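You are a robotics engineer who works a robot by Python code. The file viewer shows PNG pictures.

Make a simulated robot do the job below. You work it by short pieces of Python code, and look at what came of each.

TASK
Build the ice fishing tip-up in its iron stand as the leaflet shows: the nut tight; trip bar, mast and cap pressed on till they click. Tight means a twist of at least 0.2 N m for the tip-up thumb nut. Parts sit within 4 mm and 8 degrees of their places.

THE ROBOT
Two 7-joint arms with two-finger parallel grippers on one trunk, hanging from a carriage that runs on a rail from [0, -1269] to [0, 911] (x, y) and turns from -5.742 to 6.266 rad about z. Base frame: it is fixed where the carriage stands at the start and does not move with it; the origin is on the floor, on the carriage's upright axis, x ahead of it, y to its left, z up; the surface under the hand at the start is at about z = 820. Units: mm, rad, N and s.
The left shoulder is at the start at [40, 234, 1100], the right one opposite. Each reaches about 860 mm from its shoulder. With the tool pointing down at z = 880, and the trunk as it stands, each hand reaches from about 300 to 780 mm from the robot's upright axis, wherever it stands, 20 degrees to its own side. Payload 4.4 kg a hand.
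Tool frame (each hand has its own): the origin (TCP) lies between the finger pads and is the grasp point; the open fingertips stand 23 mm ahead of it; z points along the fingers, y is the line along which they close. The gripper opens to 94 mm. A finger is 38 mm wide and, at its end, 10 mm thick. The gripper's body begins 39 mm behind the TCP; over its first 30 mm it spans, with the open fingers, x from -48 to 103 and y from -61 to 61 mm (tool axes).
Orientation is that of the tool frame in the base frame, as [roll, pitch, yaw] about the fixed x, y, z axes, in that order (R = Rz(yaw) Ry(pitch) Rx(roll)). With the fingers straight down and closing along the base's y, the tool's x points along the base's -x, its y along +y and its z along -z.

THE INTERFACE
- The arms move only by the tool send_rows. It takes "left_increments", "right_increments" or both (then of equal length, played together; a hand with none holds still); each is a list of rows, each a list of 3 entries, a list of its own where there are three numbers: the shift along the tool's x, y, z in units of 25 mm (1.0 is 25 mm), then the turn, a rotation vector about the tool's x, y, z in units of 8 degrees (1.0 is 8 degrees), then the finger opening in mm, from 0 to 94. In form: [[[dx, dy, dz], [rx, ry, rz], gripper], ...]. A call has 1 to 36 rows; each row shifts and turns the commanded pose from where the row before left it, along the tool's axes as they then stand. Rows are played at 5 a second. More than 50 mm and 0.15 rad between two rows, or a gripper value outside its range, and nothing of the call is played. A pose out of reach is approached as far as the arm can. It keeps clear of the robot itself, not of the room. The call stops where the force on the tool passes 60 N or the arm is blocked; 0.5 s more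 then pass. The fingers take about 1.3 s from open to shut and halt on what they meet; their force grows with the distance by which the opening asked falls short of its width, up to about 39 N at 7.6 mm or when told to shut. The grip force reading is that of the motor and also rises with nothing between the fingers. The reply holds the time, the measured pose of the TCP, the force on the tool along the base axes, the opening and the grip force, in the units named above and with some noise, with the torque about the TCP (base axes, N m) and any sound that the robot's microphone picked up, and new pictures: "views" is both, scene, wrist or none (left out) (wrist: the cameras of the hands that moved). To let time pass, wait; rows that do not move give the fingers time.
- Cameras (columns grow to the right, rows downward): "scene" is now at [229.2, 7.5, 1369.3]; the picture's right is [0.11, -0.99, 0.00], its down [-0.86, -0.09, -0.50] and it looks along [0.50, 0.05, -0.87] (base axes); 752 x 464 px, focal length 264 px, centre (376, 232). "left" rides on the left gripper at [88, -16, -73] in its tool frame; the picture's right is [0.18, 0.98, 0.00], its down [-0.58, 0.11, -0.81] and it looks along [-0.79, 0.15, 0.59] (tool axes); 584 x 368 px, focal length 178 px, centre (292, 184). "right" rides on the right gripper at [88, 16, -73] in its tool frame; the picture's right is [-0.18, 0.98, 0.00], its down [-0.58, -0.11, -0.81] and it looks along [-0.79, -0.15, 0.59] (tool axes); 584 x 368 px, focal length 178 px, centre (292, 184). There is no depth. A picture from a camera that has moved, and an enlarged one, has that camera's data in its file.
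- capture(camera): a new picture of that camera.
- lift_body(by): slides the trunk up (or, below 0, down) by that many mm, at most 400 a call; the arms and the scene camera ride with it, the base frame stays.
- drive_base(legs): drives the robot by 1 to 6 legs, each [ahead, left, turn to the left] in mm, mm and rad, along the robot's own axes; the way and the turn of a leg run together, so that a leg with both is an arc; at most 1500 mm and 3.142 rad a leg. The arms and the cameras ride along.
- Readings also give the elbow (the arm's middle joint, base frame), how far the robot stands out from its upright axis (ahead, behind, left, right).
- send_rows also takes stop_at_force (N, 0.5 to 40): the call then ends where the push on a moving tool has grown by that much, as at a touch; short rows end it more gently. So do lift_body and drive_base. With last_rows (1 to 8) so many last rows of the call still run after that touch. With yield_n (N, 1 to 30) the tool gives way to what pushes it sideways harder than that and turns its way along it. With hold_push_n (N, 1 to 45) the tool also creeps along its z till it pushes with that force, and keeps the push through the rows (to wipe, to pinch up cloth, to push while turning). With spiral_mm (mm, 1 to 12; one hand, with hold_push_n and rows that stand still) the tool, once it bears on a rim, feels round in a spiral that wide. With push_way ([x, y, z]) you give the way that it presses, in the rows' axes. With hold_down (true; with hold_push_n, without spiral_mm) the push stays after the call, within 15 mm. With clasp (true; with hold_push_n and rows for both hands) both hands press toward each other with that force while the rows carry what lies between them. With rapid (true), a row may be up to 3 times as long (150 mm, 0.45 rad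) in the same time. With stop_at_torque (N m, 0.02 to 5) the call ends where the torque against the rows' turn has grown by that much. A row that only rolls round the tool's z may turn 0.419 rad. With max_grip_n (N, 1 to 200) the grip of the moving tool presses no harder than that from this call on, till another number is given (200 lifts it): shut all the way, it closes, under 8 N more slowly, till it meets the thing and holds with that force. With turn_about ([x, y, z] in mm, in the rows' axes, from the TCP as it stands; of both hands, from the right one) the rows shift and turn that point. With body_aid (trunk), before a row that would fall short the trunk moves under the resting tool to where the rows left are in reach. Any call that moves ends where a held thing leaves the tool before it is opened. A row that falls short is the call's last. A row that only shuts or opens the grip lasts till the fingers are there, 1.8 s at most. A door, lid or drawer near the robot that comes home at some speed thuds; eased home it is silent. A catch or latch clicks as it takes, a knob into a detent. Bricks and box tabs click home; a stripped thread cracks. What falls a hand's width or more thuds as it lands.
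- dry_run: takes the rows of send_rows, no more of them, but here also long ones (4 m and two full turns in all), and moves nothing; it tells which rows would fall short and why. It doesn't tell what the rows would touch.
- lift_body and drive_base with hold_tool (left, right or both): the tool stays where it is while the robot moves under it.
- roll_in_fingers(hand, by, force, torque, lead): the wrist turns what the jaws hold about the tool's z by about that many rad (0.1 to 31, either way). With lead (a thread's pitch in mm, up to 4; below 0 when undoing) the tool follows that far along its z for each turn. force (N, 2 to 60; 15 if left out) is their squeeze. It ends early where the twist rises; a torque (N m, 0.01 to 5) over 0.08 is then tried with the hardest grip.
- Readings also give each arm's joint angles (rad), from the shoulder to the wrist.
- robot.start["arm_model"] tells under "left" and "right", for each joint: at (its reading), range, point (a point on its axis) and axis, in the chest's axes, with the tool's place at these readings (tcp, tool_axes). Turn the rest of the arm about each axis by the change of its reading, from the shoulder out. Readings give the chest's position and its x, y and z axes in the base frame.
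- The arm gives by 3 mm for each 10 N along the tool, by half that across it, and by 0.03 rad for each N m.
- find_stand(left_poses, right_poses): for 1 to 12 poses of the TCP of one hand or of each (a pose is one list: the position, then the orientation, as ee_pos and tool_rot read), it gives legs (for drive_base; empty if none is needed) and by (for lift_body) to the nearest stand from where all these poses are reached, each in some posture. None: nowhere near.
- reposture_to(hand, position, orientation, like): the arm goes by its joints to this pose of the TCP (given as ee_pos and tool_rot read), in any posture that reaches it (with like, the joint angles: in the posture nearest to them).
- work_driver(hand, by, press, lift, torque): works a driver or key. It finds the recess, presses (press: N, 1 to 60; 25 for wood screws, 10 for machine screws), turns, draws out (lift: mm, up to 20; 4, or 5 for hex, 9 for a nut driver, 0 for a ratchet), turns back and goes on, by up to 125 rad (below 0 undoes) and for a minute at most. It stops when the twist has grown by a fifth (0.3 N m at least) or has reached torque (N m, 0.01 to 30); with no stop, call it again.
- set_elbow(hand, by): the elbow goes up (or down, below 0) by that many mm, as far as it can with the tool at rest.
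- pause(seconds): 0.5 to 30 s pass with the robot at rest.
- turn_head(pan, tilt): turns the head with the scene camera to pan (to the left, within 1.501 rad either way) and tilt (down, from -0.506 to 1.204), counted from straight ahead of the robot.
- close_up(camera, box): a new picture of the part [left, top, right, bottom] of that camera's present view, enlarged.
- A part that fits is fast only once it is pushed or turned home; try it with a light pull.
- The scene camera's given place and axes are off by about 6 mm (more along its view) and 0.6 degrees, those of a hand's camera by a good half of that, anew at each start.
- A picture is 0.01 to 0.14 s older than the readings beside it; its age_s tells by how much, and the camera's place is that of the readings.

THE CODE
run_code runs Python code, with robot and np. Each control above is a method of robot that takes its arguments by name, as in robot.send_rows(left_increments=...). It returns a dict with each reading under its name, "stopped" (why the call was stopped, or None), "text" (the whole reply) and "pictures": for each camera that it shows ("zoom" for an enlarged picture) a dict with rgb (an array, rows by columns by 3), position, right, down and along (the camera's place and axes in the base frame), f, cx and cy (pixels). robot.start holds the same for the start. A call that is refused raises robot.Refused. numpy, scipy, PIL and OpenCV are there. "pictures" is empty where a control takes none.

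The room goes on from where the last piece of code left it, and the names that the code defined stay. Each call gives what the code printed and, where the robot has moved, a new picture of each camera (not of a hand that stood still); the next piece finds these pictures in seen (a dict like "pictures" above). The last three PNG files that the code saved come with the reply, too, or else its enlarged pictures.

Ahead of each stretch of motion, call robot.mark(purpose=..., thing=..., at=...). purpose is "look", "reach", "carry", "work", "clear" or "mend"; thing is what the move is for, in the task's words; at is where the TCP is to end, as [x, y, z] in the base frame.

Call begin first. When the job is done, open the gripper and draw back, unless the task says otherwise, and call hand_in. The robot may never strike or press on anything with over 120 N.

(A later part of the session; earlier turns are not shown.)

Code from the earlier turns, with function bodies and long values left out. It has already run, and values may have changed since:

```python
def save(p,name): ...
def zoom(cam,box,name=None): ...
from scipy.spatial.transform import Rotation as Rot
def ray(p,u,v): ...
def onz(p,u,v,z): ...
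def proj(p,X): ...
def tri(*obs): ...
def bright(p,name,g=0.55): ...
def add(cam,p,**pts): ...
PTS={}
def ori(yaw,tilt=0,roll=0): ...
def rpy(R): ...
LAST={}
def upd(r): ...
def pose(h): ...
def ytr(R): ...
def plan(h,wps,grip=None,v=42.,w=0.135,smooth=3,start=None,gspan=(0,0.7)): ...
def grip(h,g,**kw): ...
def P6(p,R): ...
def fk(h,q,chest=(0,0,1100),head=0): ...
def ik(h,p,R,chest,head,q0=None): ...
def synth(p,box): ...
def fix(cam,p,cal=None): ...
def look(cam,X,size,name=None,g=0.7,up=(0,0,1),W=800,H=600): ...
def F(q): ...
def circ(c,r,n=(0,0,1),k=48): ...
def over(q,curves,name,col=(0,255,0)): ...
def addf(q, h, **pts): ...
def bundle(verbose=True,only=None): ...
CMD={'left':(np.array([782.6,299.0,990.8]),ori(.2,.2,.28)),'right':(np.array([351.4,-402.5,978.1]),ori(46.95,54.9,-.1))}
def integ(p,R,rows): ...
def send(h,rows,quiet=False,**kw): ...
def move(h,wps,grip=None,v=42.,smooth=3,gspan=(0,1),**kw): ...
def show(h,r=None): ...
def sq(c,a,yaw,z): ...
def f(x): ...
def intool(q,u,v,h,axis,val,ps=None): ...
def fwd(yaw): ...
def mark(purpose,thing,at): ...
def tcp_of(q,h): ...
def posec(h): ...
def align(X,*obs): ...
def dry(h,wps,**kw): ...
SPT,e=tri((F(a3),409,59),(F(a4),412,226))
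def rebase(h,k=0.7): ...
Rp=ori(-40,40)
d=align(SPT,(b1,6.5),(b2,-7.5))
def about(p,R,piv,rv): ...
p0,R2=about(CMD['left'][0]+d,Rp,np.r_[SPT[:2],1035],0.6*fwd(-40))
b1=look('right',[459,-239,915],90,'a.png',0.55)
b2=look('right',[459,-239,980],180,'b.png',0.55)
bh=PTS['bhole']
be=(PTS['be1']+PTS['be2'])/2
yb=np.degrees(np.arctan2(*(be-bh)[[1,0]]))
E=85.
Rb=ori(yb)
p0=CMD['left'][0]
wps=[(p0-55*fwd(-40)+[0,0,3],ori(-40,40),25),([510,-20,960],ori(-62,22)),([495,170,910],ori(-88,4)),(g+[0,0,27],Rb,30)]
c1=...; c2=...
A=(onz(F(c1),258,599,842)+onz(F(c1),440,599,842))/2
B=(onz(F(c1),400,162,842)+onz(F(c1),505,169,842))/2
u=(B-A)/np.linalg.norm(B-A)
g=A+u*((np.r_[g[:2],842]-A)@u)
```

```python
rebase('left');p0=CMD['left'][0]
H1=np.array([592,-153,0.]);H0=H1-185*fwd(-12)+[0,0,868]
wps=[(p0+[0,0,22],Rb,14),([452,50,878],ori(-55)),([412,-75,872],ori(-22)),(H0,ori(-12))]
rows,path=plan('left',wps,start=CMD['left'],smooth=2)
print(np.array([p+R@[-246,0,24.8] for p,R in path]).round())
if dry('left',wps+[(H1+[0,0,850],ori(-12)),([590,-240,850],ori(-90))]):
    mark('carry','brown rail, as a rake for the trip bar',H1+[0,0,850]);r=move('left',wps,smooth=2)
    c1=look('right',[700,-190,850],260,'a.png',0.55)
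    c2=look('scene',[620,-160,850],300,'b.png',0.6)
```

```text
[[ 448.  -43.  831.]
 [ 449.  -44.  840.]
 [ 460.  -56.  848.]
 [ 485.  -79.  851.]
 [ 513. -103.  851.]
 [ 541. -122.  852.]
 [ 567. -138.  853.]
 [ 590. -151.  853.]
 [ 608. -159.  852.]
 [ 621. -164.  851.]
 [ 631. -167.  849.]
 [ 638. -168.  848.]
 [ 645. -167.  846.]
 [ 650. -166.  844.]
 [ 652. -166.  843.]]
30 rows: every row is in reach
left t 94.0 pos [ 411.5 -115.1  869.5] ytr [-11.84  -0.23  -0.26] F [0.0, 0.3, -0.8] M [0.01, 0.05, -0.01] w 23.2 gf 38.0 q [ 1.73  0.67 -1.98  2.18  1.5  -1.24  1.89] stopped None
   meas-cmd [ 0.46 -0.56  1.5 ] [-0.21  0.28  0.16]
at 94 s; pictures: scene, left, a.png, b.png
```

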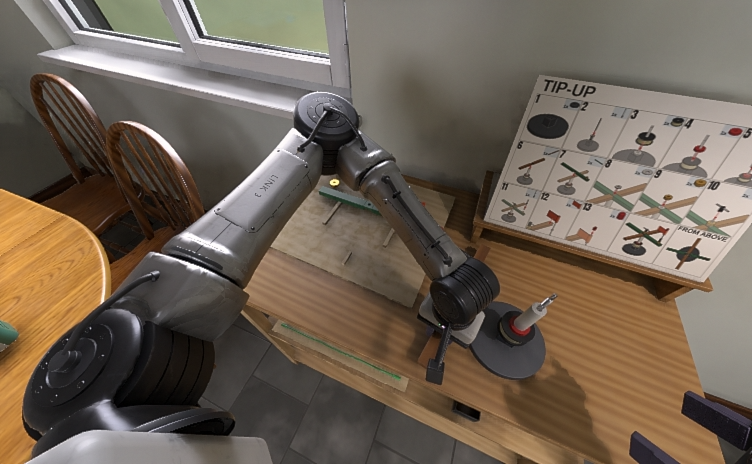

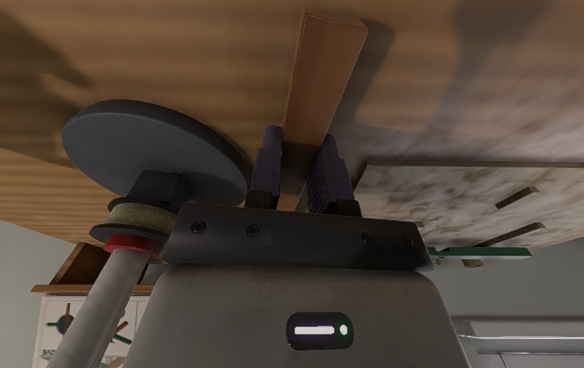

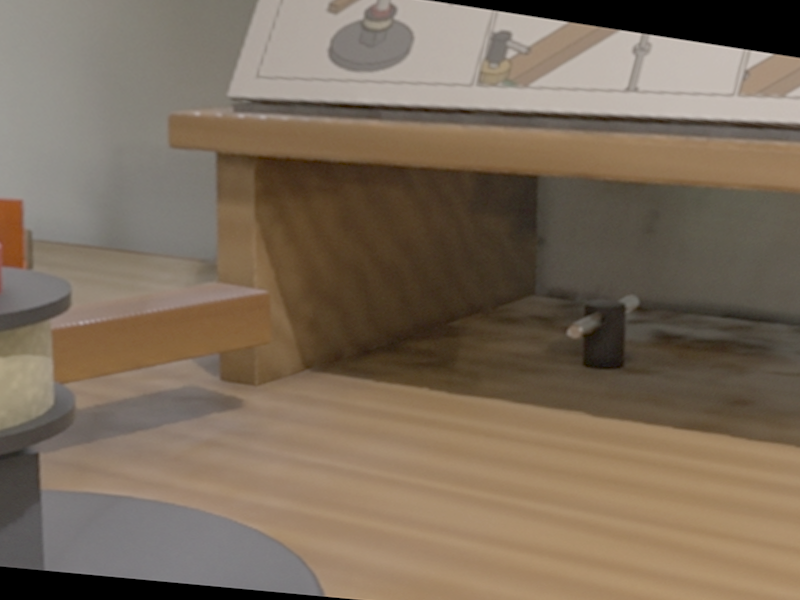

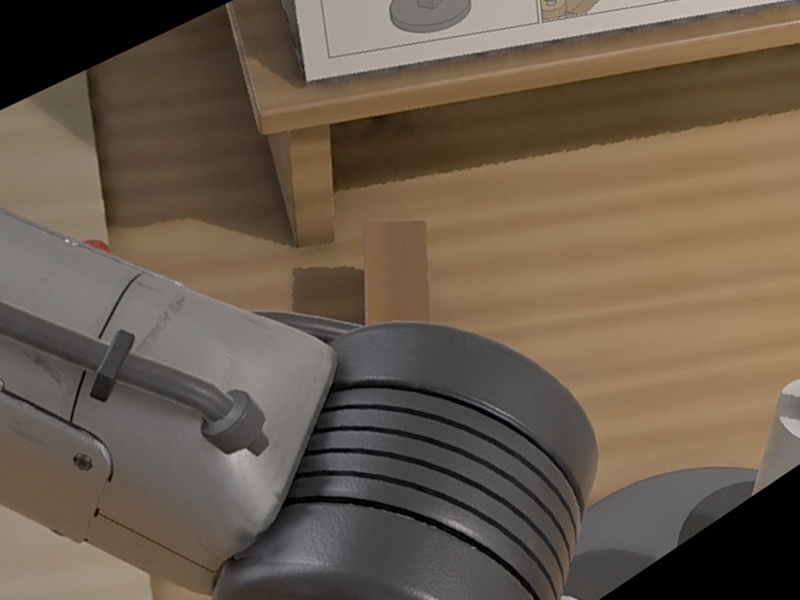

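```python
t1=tri((F(c1),269,292),(F(c2),426,222));t2=tri((F(c1),212,282),(F(c2),364,222));print(t1,t2,tri((F(c1),256,385),(F(c2),334,241)))
p,R=CMD['left'];tipt=R.T@((t1[0]+t2[0])/2-p);print('tip top in tool',tipt)
mark('work','rake the trip bar out with the brown rail',H1+[0,0,853])
r=move('left',[(H1+[0,0,854],ori(-12))],v=26,smooth=2)
c1=look('right',[770,-215,835],160,'a.png',0.45)
c2=look('scene',[640,-170,850],300,'b.png',0.6)
```

```text
(array([ 647.51, -176.81,  859.36]), array([0.1, 0.1])) (array([ 651.17, -153.05,  860.25]), array([0.92, 0.92])) (array([ 679.57, -146.55,  820.24]), array([0.06, 0.06]))
tip top in tool [-243.57    0.25    8.19]
left t 96.4 pos [ 592.3 -152.5  855.4] ytr [-12.07  -0.11  -0.09] F [0.2, 0.1, -0.2] M [0.03, 0.06, 0.01] w 23.2 gf 38.9 q [ 1.66  0.63 -1.96  1.56  1.66 -1.24  1.29] stopped None
   meas-cmd [0.3 0.5 1.4] [-0.07  0.13 -0.07]
at 96 s; pictures: scene, left, a.png, b.png
```

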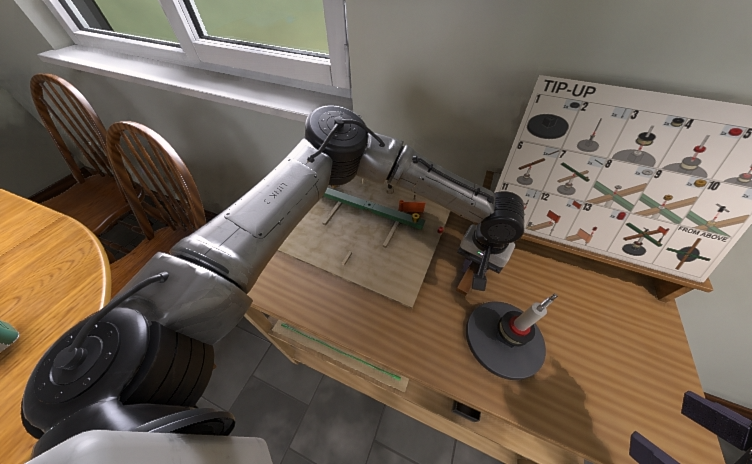

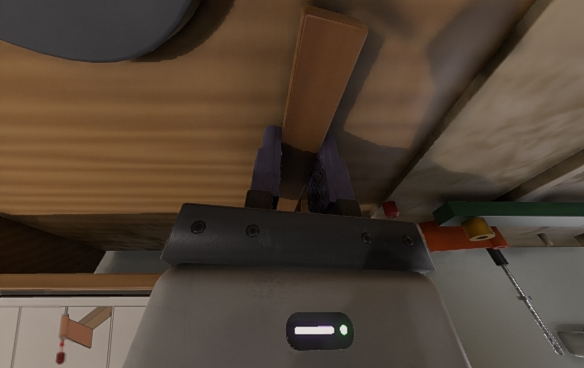

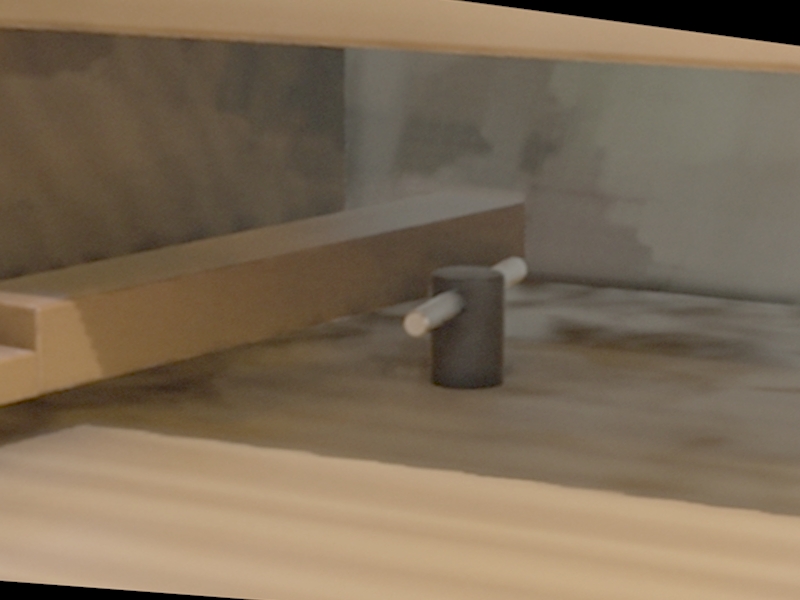

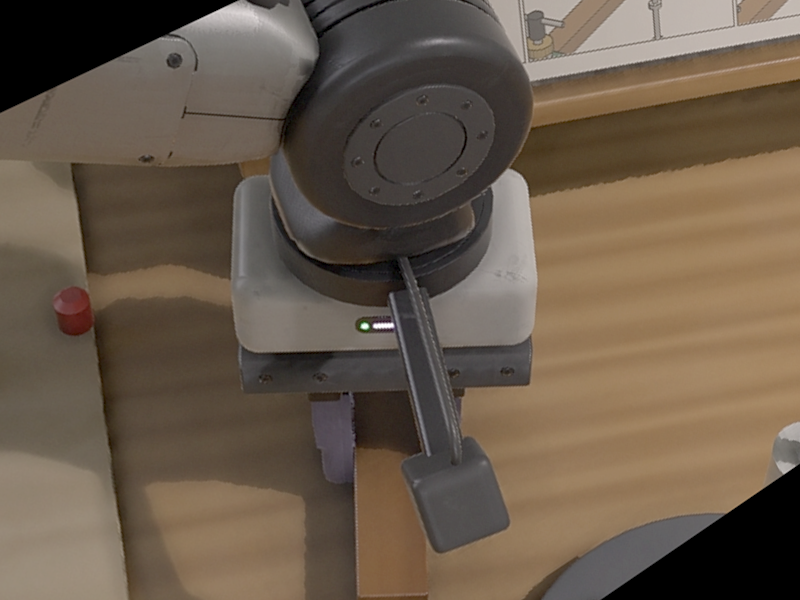

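```python
p,R=pose('left')
for uv in [(524,204),(36,309),(38,394),(425,302)]:
    t=intool(c1,*uv,'left',1,-12);print(t,p+R@t)
def onvert(q,u,v,xy):
    o,d=ray(F(q),u,v);t=(np.array(xy)-o[:2])@d[:2]/(d[:2]@d[:2]);return o+t*d
print(onvert(c1,467,379,PTS['tb_top'][:2]),onvert(c1,467,273,PTS['tb_top'][:2]),onvert(c1,416,323,PTS['tb_near'][:2]))
print(LAST['left_elbow'])
for H,th in [([592,-190,848],-50),([590,-240,848],-90)]:
    q,e,mg,el=ik('left',np.array(H),ori(th),(0,0,1100),-0.6,LAST['left_joint angles']);print(q,e,el)
```

```text
[-244.82  -12.      9.2 ] [ 829.18 -215.42  845.73]
[-98.28 -12.     9.61] [ 685.88 -184.79  845.61]
[-98.26 -12.    25.08] [ 685.82 -184.8   830.14]
[-210.17  -12.     25.49] [ 795.26 -208.2   829.5 ]
[ 769.71 -229.96  820.45] [ 769.67 -229.87  841.79] [ 741.34 -232.67  837.25]
[540.9, 153.7, 1119.3]
[ 1.5   0.56 -1.72  1.45  1.53 -1.38  0.62] 0.00011645527441474358 [ 537.48  126.4  1072.53]
[ 1.5   0.42 -1.72  1.29  1.56 -1.39 -0.1 ] 0.00012992820954615443 [ 527.59   75.36 1070.35]
at 96 s; pictures: none, as the robot has not moved
```

```python
zs=848
mark('work','rake the trip bar out with the brown rail',[590,-240,zs])
rows,path=plan('left',[(H1+[0,0,zs],ori(-15),3),([592,-166,zs],ori(-36))],start=CMD['left'],w=np.radians(1.5),smooth=1.5)
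r=send('left',rows)
c1=look('right',[740,-285,835],200,'a.png',0.45)
```

```text
left t 100.5 pos [ 592.4 -165.9  850.1] ytr [-35.79  -0.17  -0.09] F [-0.6, 0.0, -0.9] M [0.01, 0.04, 0.01] w 23.2 gf 39.2 q [ 1.64  0.6  -1.94  1.52  1.66 -1.25  0.88] stopped None
   meas-cmd [0.4 0.1 2.1] [0.03 0.19 0.21]
at 100 s; pictures: scene, left, a.png
```

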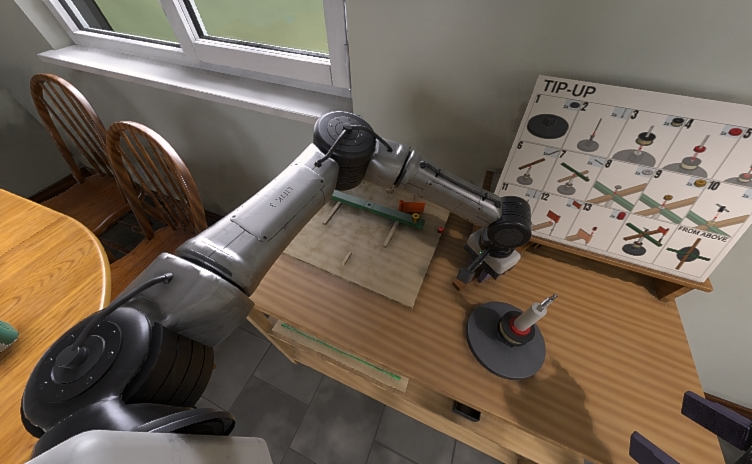

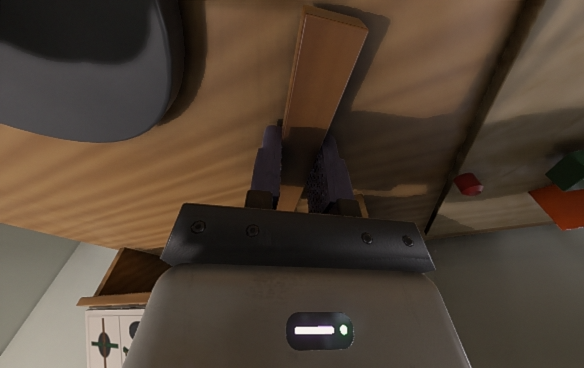

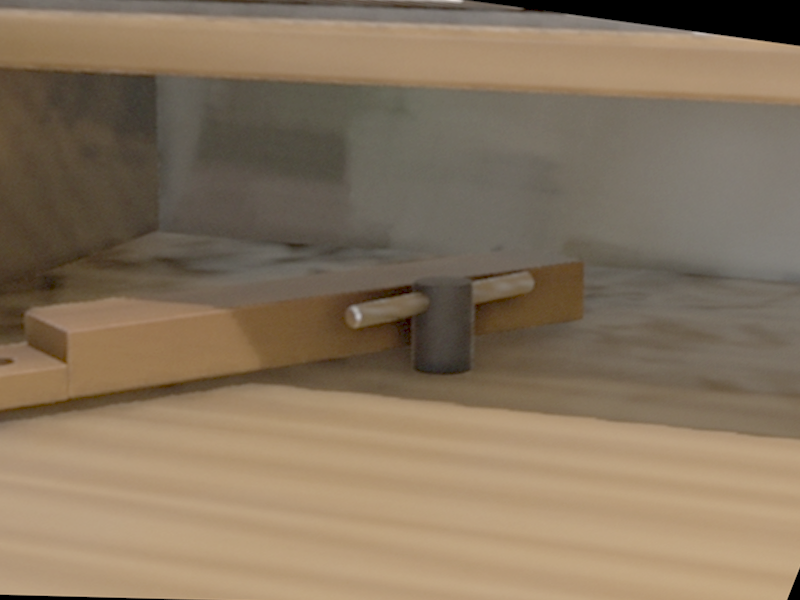

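```python
rows,path=plan('left',[([591,-215,zs],ori(-62)),([590,-242,zs],ori(-90))],start=CMD['left'],w=np.radians(2.2),smooth=2.5)
r=send('left',rows)
c1=look('right',[570,-420,835],130,'a.png',0.55)
c2=look('scene',[570,-420,835],160,'b.png',0.6)
```

```text
left t 106.4 pos [ 589.5 -242.1  849.3] ytr [-90.16  -0.06   0.03] F [0.1, 0.3, -0.9] M [0.07, 0.02, 0.0] w 23.2 gf 39.3 q [ 1.59  0.4  -1.88  1.28  1.68 -1.29 -0.11] stopped None
   meas-cmd [-0.5 -0.1  1.3] [ 0.06 -0.03 -0.16]
at 106 s; pictures: scene, left, a.png, b.png
```

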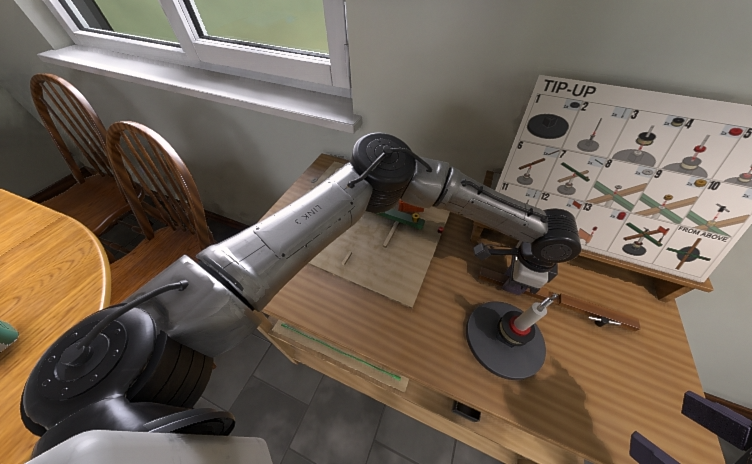

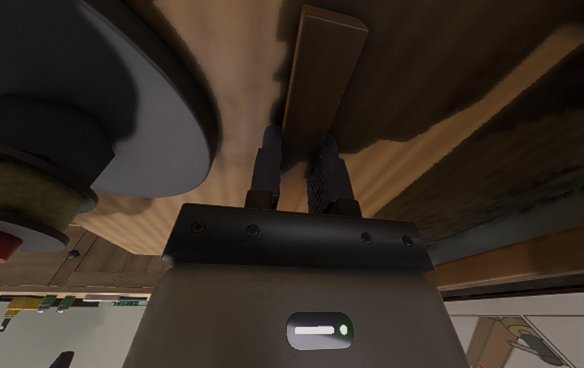

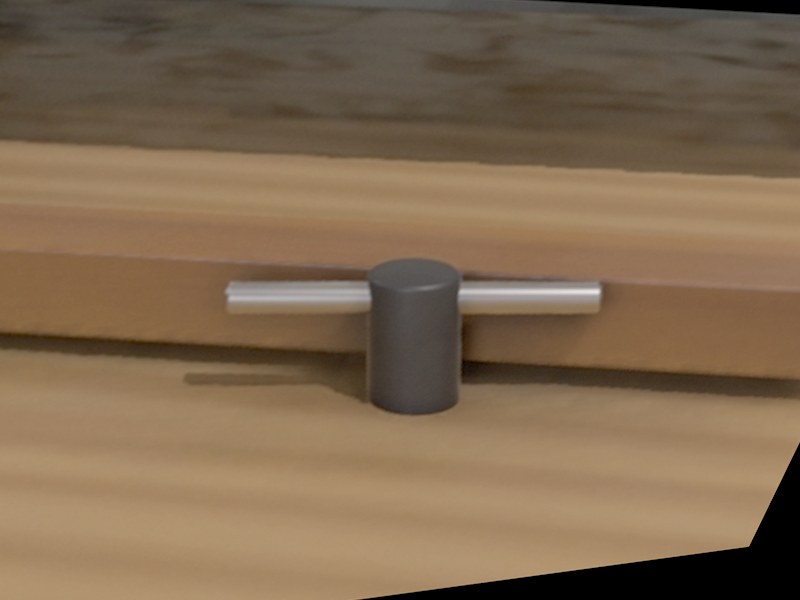

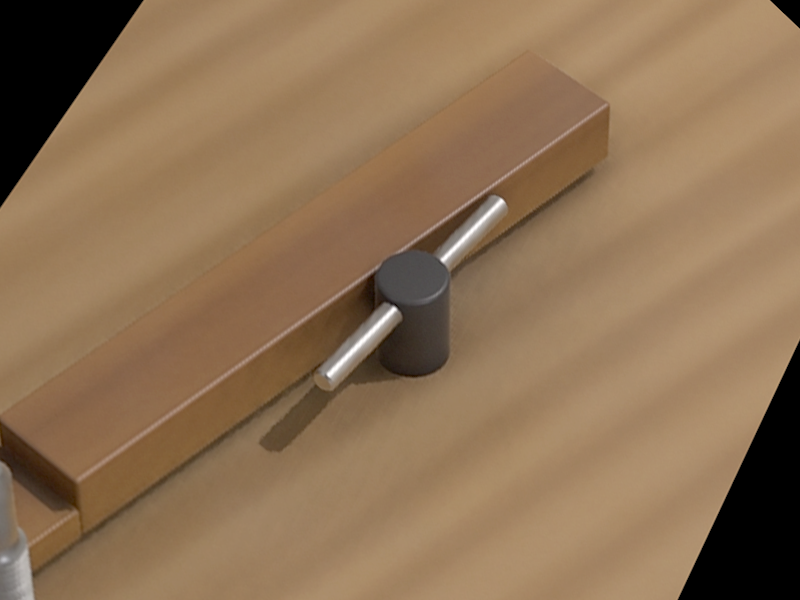

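```python
TB=tri((F(c1),415,274),(F(c2),413,276));print(TB,tri((F(c1),228,297),(F(c2),323,382)),tri((F(c1),600,297),(F(c2),499,204)))
SY=-11.3;yb2=SY-180;Rp=ori(yb2);hv=np.r_[SPT[:2],1025.2+25.2+9]-84.5*fwd(yb2)
wps=[([591,-242,850],ori(-86),5),([590,-242,885],ori(-85),25),([590,-242,1078],ori(-98)),([578,-245,1080],ori(-150)),(hv+[3,0,12],ori(-186)),(hv,Rp,15)]
if dry('left',wps+[(hv-[0,0,62],Rp)]):
    mark('carry','brown rail',np.r_[hv[:2],998]);r=move('left',wps,smooth=2)
    b1=look('right',SPT+[0,0,8],70,'a.png',0.5)
    b2=look('scene',SPT+[0,0,5],70,'b.png',0.55)
```

```text
(array([ 569.18, -422.78,  840.08]), array([0.3, 0.3])) (array([ 564.06, -393.05,  836.23]), array([0.14, 0.14])) (array([ 573.95, -452.17,  836.04]), array([0.24, 0.24]))
24 rows: every row is in reach
left t 111.1 pos [ 541.2 -254.3 1060.3] ytr [168.83   0.23   0.21] F [0.4, 0.5, 0.1] M [0.0, -0.06, 0.02] w 23.2 gf 39.2 q [ 1.82  0.39 -1.63  1.37  1.8  -1.66 -1.75] stopped None
   meas-cmd [-0.29  1.27  0.9 ] [-0.16  0.26  0.13]
at 111 s; pictures: scene, left, a.png, b.png
```

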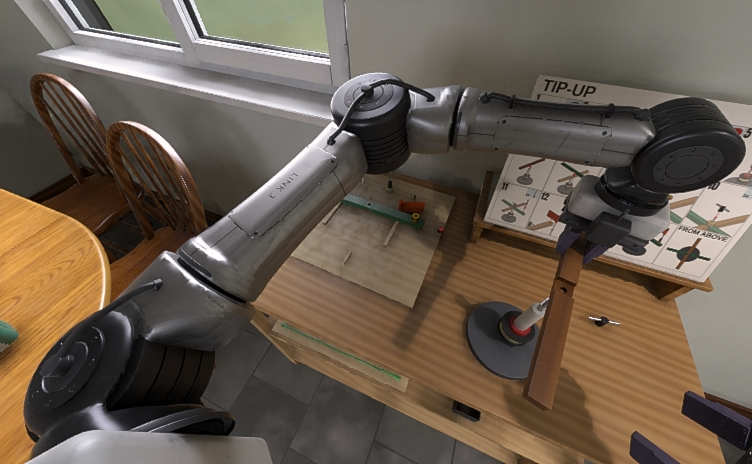

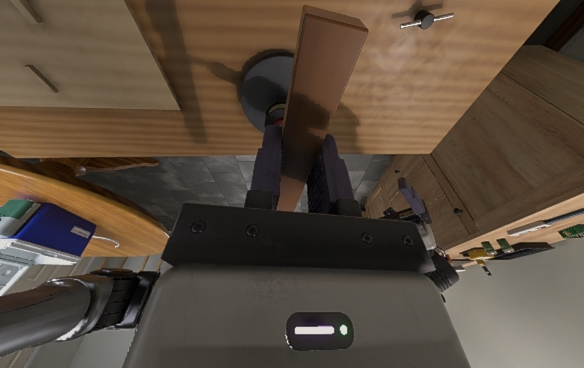

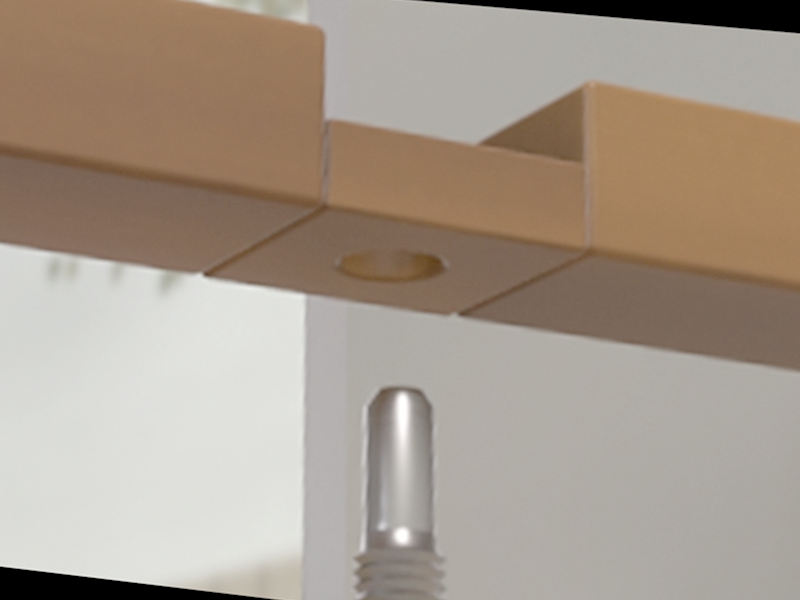

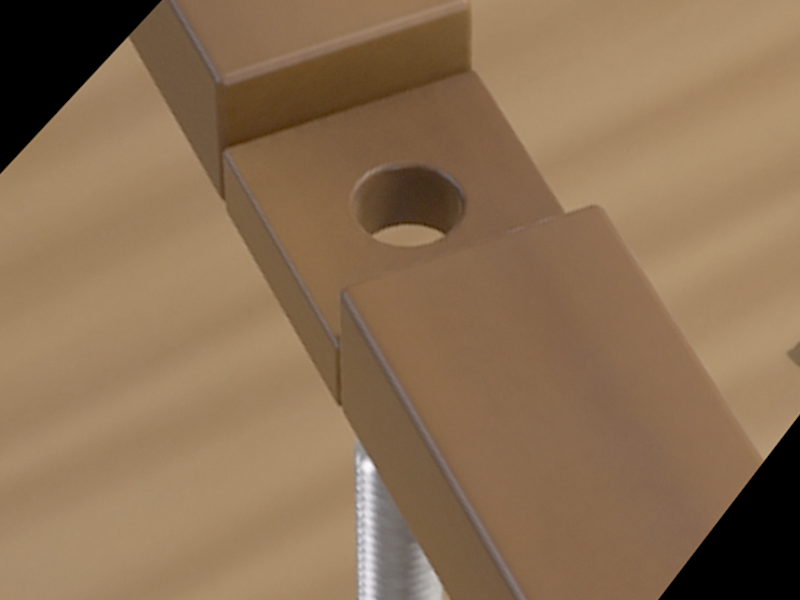

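```python
tbl=look('left',TB[0],90)
d=align(SPT,(b1,9.5),(b2,-7.5));print(d)
p0=CMD['left'][0]+d
r=move('left',[(p0-[0,0,4],Rp),(p0-[0,0,58],Rp),(p0-[0,0,63.5],Rp,2)],v=5,smooth=1,stop_at_force=3)
b1=look('right',[459,-239,985],100,'a.png',0.5)
b2=look('scene',[459,-239,985],120,'b.png',0.55)
```

```text
[1.1  0.03 0.  ]
left t 114.5 pos [ 543.5 -255.2  999.2] ytr [168.94   0.46   0.15] F [-0.3, -0.1, 2.1] M [0.04, 0.12, -0.01] w 23.2 gf 38.9 q [ 1.73  0.41 -1.65  1.42  1.72 -1.58 -1.73] stopped None
   meas-cmd [0.91 0.34 3.3 ] [-0.06  0.48  0.24]
at 115 s; pictures: scene, left, a.png, b.png
```

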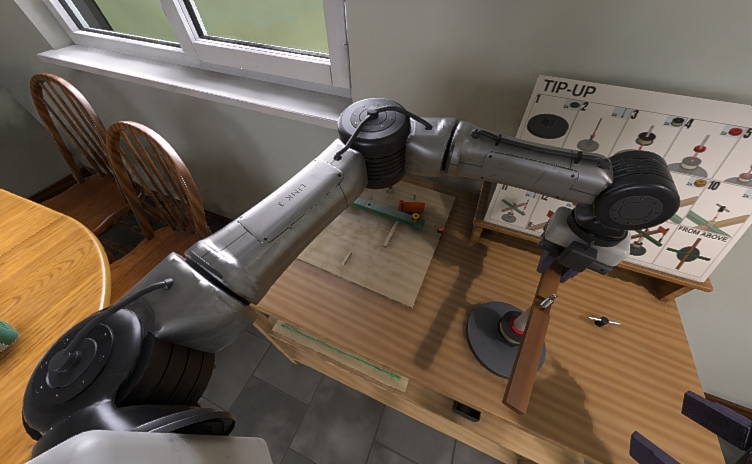

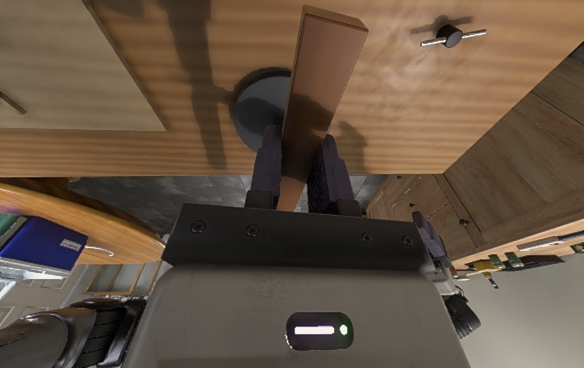

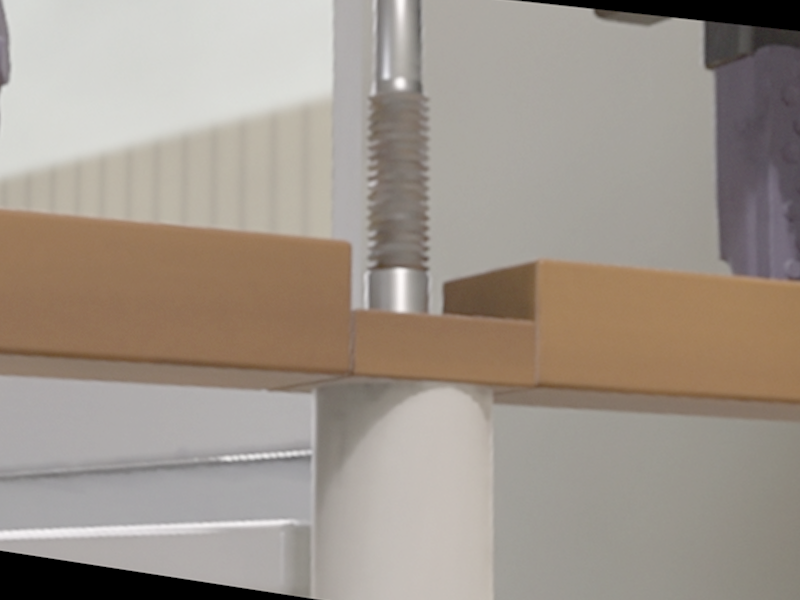

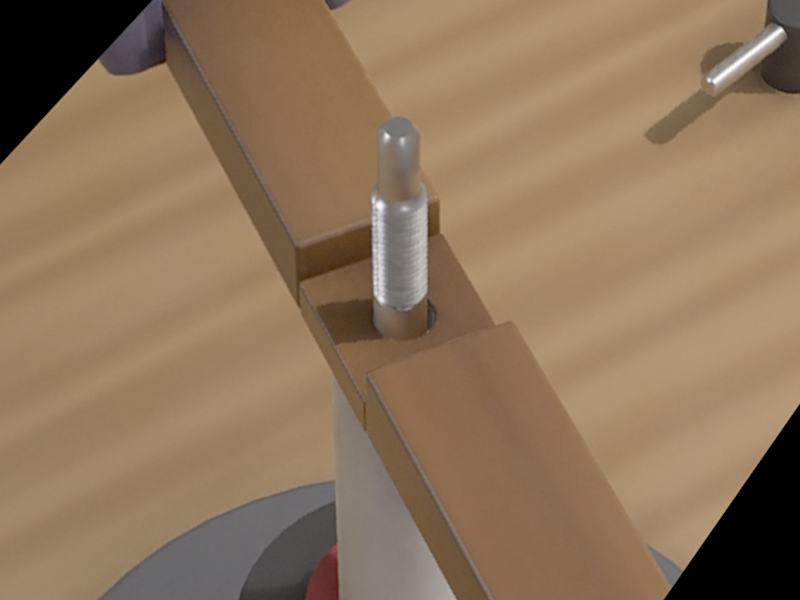

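```python
gh=PTS['ghole'];gs=PTS['gsock'];yg=np.degrees(np.arctan2(*(gs-gh)[[1,0]]));print(gh,gs,yg)
g=np.r_[gh[:2],863]+45*fwd(yg);Rg=ori(yg)
p0=CMD['left'][0]
wps=[(p0+[0,0,70],Rp,25),([590,-120,1050],ori(-150)),([660,90,940],ori(-97)),(g+[0,0,32],Rg,30)]
if dry('left',wps+[(g,Rg)]):
    mark('clear','brown rail',wps[0][0])
    send('left',[[[0,0,-0.04],[0,0,0],0.],[[0,0,0],[0,0,0],44.]],quiet=True)
    mark('reach','green rail',g);r=move('left',wps,smooth=2)
    c1=look('left',g+[0,20,-10],150,'a.png',0.6)
    c2=look('scene',[459,-239,985],360,'b.png',0.6)
    c3=look('right',[459,-239,990],110,'c.png',0.55)
```

```text
[674.82 153.51 854.4 ] [669.85  18.48 869.53] -92.10666621452293
21 rows: every row is in reach
left t 119.9 pos [674.4 109.2 895.4] ytr [-92.17   0.11  -0.32] F [0.0, -0.7, -0.2] M [0.0, -0.03, 0.0] w 43.8 gf 0.2 q [ 1.7   1.24 -1.86  1.68  1.6  -1.4  -0.57] stopped None
   meas-cmd [1.24 0.66 0.4 ] [-0.1   0.32 -0.06]
at 120 s; pictures: scene, left, a.png, b.png, c.png
```

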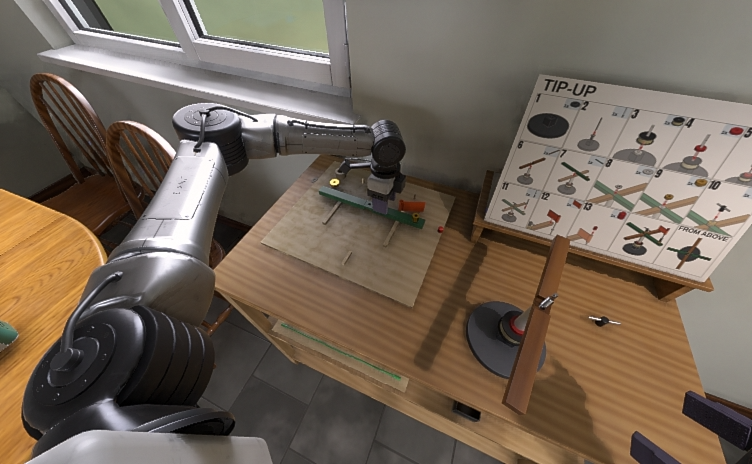

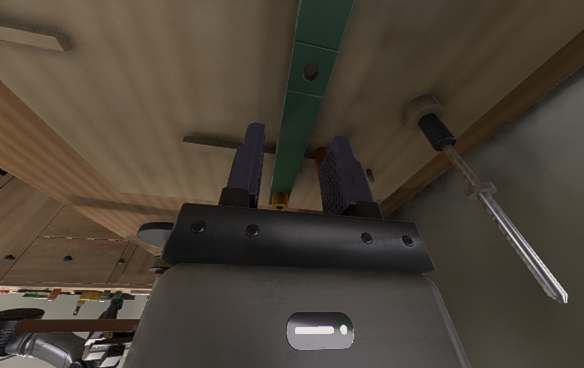

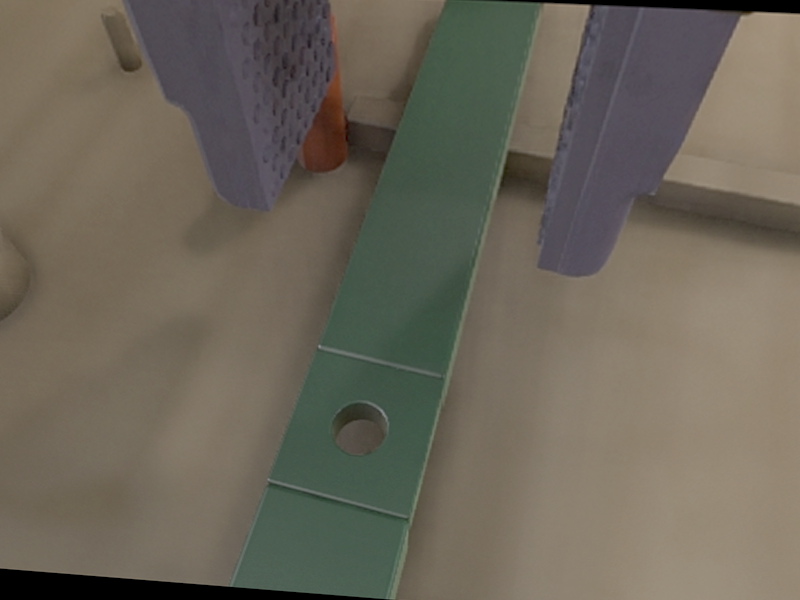

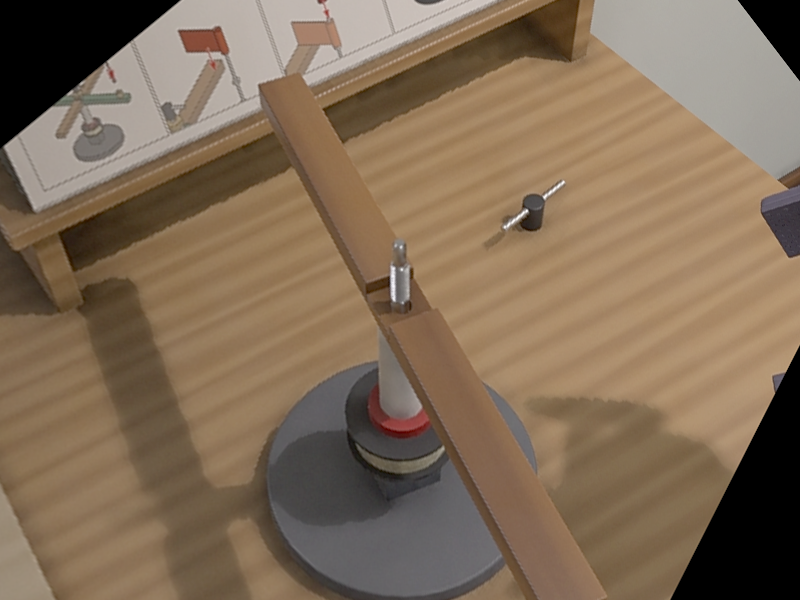

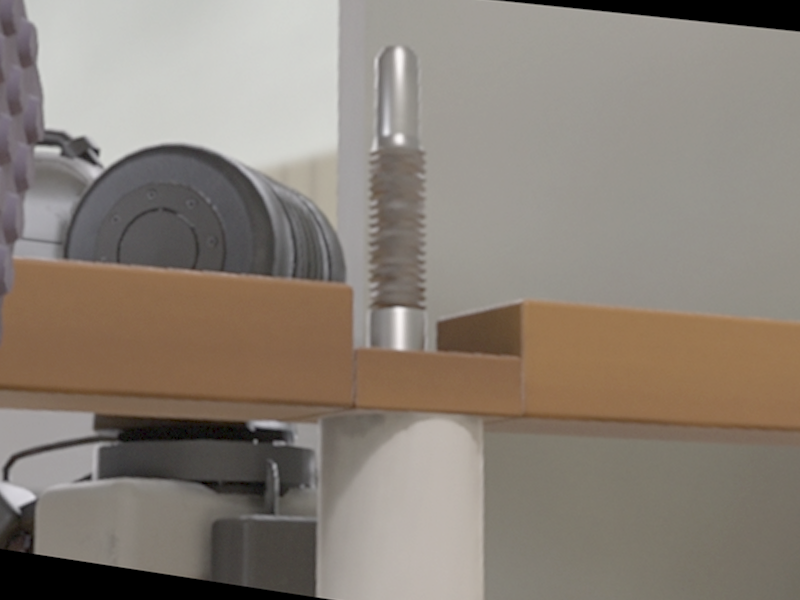

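```python
m1=look('left',[775,129,900],190,'b.png',0.55)
c4=look('scene',[320,-211,989],70,'c.png',0.6)
A=(onz(F(c2),259,84,989)+onz(F(c2),302,73,989))/2;B=(onz(F(c2),390,323,989)+onz(F(c2),437,309,989))/2
print(A,B,np.degrees(np.arctan2(*(A-B)[[1,0]])))
h=onz(F(c1),360,428,854.4);B2=(onz(F(c1),447,2,854.4)+onz(F(c1),540,4,854.4))/2;print(h,B2,np.degrees(np.arctan2(*(B2-h)[[1,0]])),posec('left')[0])
g=np.r_[h[:2],863]+45*fwd(yg)+(CMD['left'][0]-posec('left')[0])*[1,1,0]
mark('reach','green rail',g)
r=move('left',[(g,Rg)],v=16,smooth=1.5)
r=grip('left',0)
c1=look('left',h,80,'a.png',0.6)
```

```text
[ 613.8  -270.89  989.  ] [ 445.66 -237.01  989.  ] -11.39341990128097
[674.   155.39 854.4 ] [669.25  38.17 854.4 ] -92.3187742282521 [672.84 108.84 894.29]
left t 121.1 pos [672.9 109.6 863.6] ytr [-92.17   0.11  -0.21] F [1.0, -0.8, -0.3] M [-0.02, 0.01, -0.01] w 43.8 gf 0.0 q [ 1.64  1.23 -1.87  1.67  1.58 -1.34 -0.57] stopped None
   meas-cmd [ 0.23 -0.53  0.6 ] [-0.11  0.21 -0.06]
left t 122.3 pos [672.9 109.5 863.6] ytr [-92.17   0.11  -0.21] F [-0.8, -0.4, 0.3] M [-0.01, 0.02, -0.01] w 23.1 gf 38.6 q [ 1.64  1.23 -1.87  1.67  1.57 -1.34 -0.57] stopped None
  > left_mean force: [0.08, 0.15, 0.15]
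  > right_mean force: [0.04, 0.05, 0.13]
   meas-cmd [ 0.23 -0.63  0.6 ] [-0.11  0.21 -0.06]
at 122 s; pictures: scene, left, b.png, c.png, a.png
```

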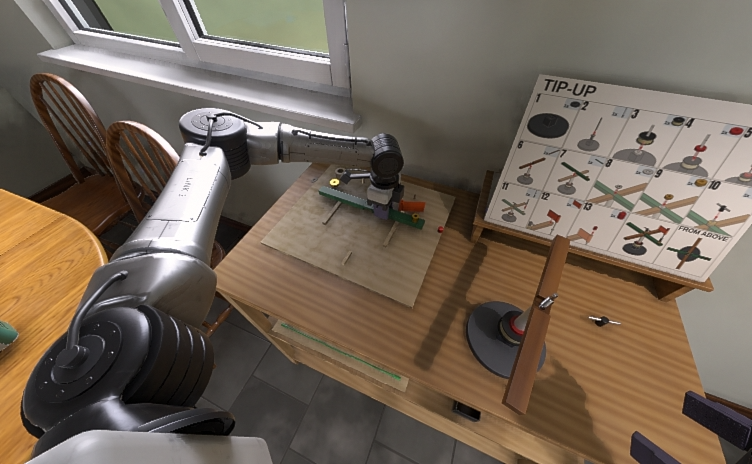

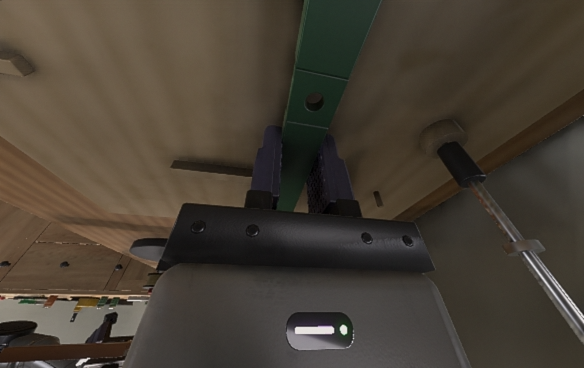

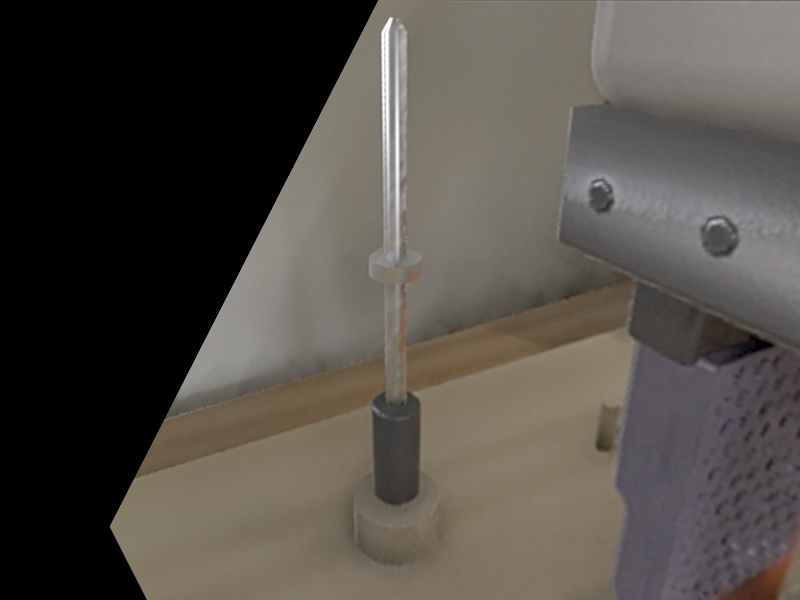

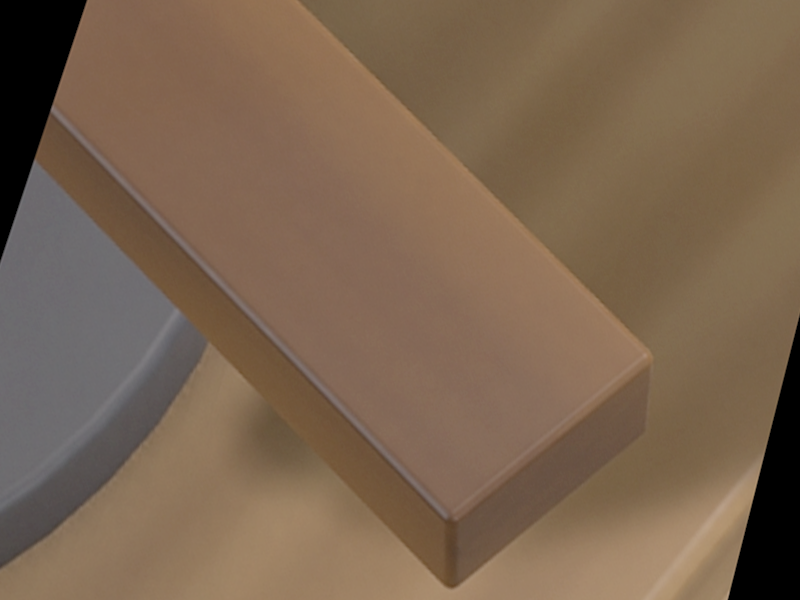

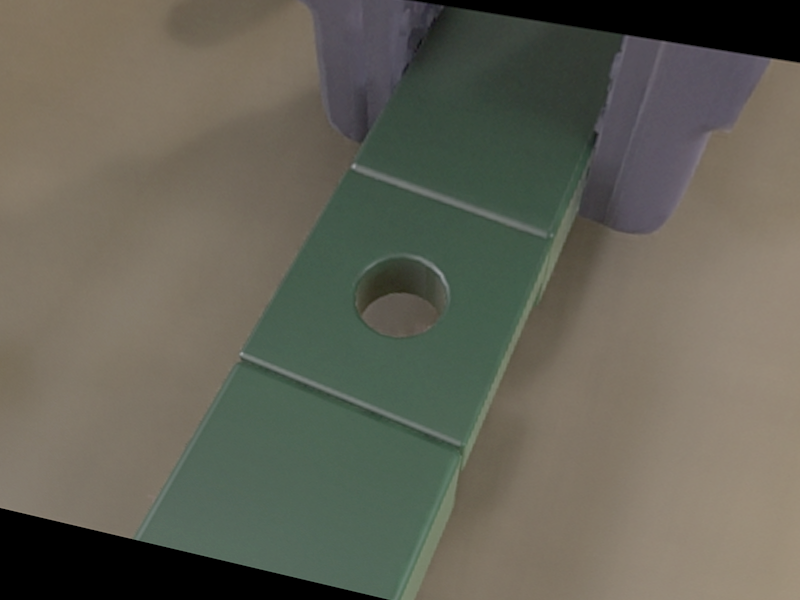

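```python
add('left',m1,mtop=(394,18))
C=(onz(F(c4),451,520,989)+onz(F(c4),653,355,989))/2;print(C,np.degrees(np.arctan2(*(A-C)[[1,0]])),(A+C)/2)
yg2=np.degrees(np.arctan2(*(A-C)[[1,0]]))-90;Rp=ori(yg2);hv=np.r_[SPT[:2],1056]+45*fwd(yg2)
p0=CMD['left'][0]
wps=[(p0+[0,0,50],Rg,25),([625,30,1045],ori(-95)),([560,-90,1076],ori(-99)),(hv+[5,9,18],Rp),(hv,Rp,18)]
if dry('left',wps+[(hv-[0,0,62],Rp)]):
    mark('carry','green rail',np.r_[hv[:2],998]);r=move('left',wps,smooth=2)
    b1=look('right',SPT+[0,0,-8],100,'a.png',0.5)
    b2=look('scene',SPT+[0,0,-5],110,'b.png',0.55)
    b3=look('left',SPT+[0,0,0],100,'c.png',0.55)
```

```text
[ 301.62 -208.59  989.  ] -11.285397645944721 [ 457.71 -239.74  989.  ]
20 rows: every row is in reach
left t 126.3 pos [ 449.9 -282.8 1057.5] ytr [-101.56    0.11   -0.03] F [-0.1, 0.5, -2.2] M [-0.05, -0.02, 0.01] w 23.1 gf 38.9 q [ 1.88  0.3  -1.67  1.53  1.86 -1.58  0.05] stopped None
   meas-cmd [0.08 0.34 1.5 ] [-0.11  0.06 -0.28]
at 126 s; pictures: scene, left, a.png, b.png, c.png
```

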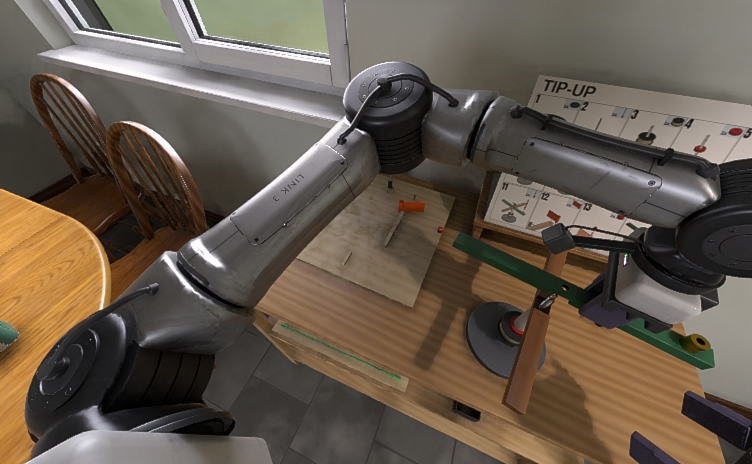

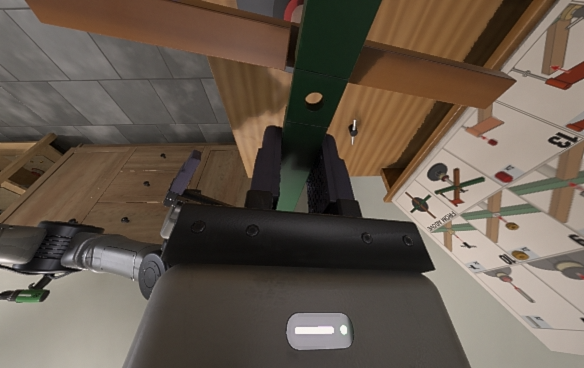

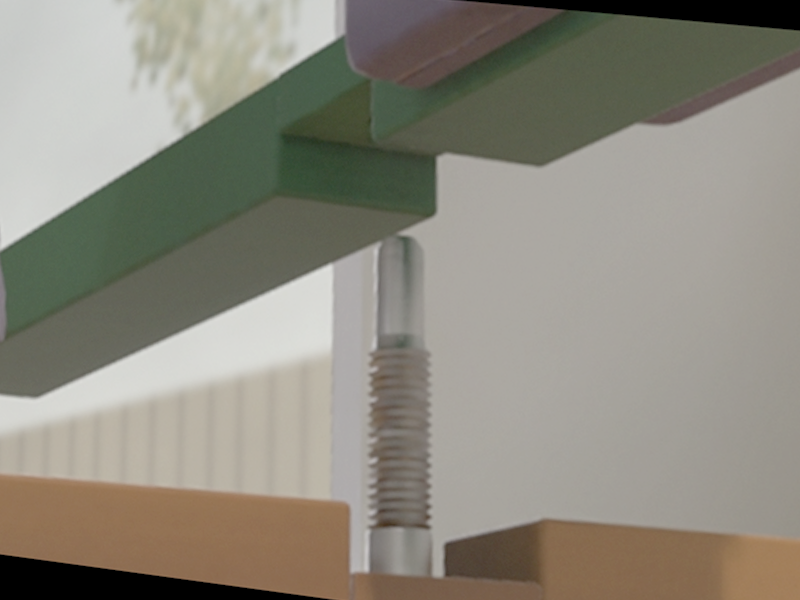

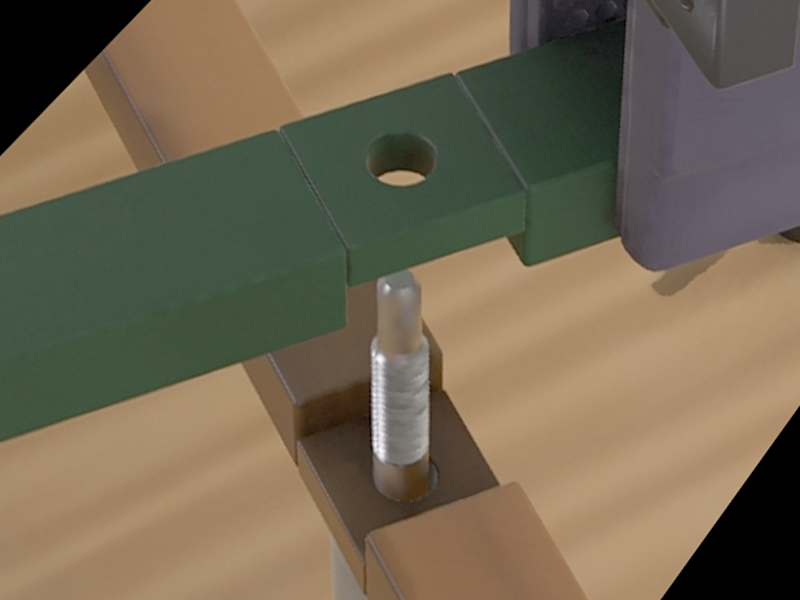

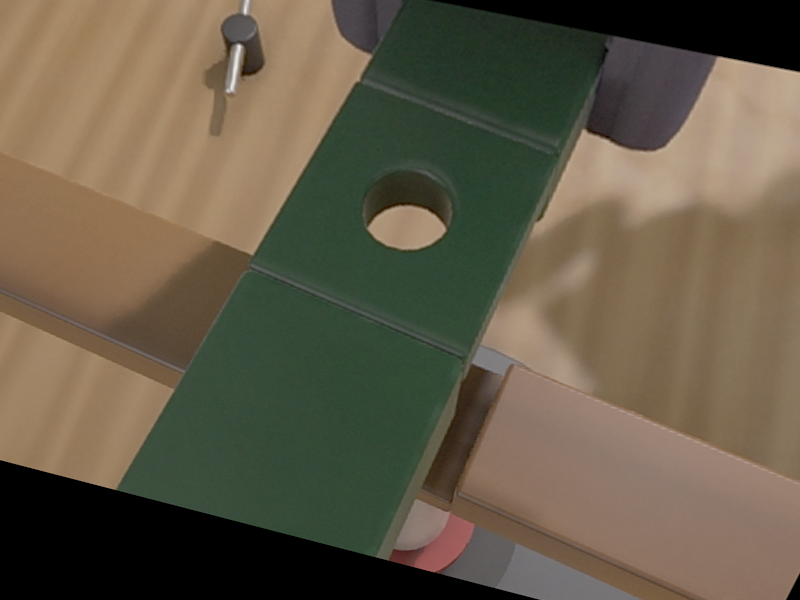

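```python
d=align(SPT,(b1,-5.5),(b2,0.5));print(d)
p0=CMD['left'][0]+d
r=move('left',[(p0-[0,0,4],Rp),(p0-[0,0,40],Rp),(p0-[0,0,60],Rp,3)],v=5,smooth=1,stop_at_force=4)
b1=look('right',[459,-239,985],100,'a.png',0.5)
b2=look('scene',[459,-239,985],100,'b.png',0.55)
b3=look('left',[459,-239,990],100,'c.png',0.55)
```

```text
[-0.61  0.34  0.  ]
left t 129.8 pos [ 450.1 -283.3  999.7] ytr [-101.45    0.06   -0.03] F [0.2, -0.5, 3.3] M [0.17, 0.03, -0.02] w 23.1 gf 39.2 q [ 1.8   0.31 -1.72  1.58  1.79 -1.49  0.08] stopped None
   meas-cmd [ 0.89 -0.5   3.7 ] [-0.05  0.04 -0.16]
at 130 s; pictures: scene, left, a.png, b.png, c.png
```

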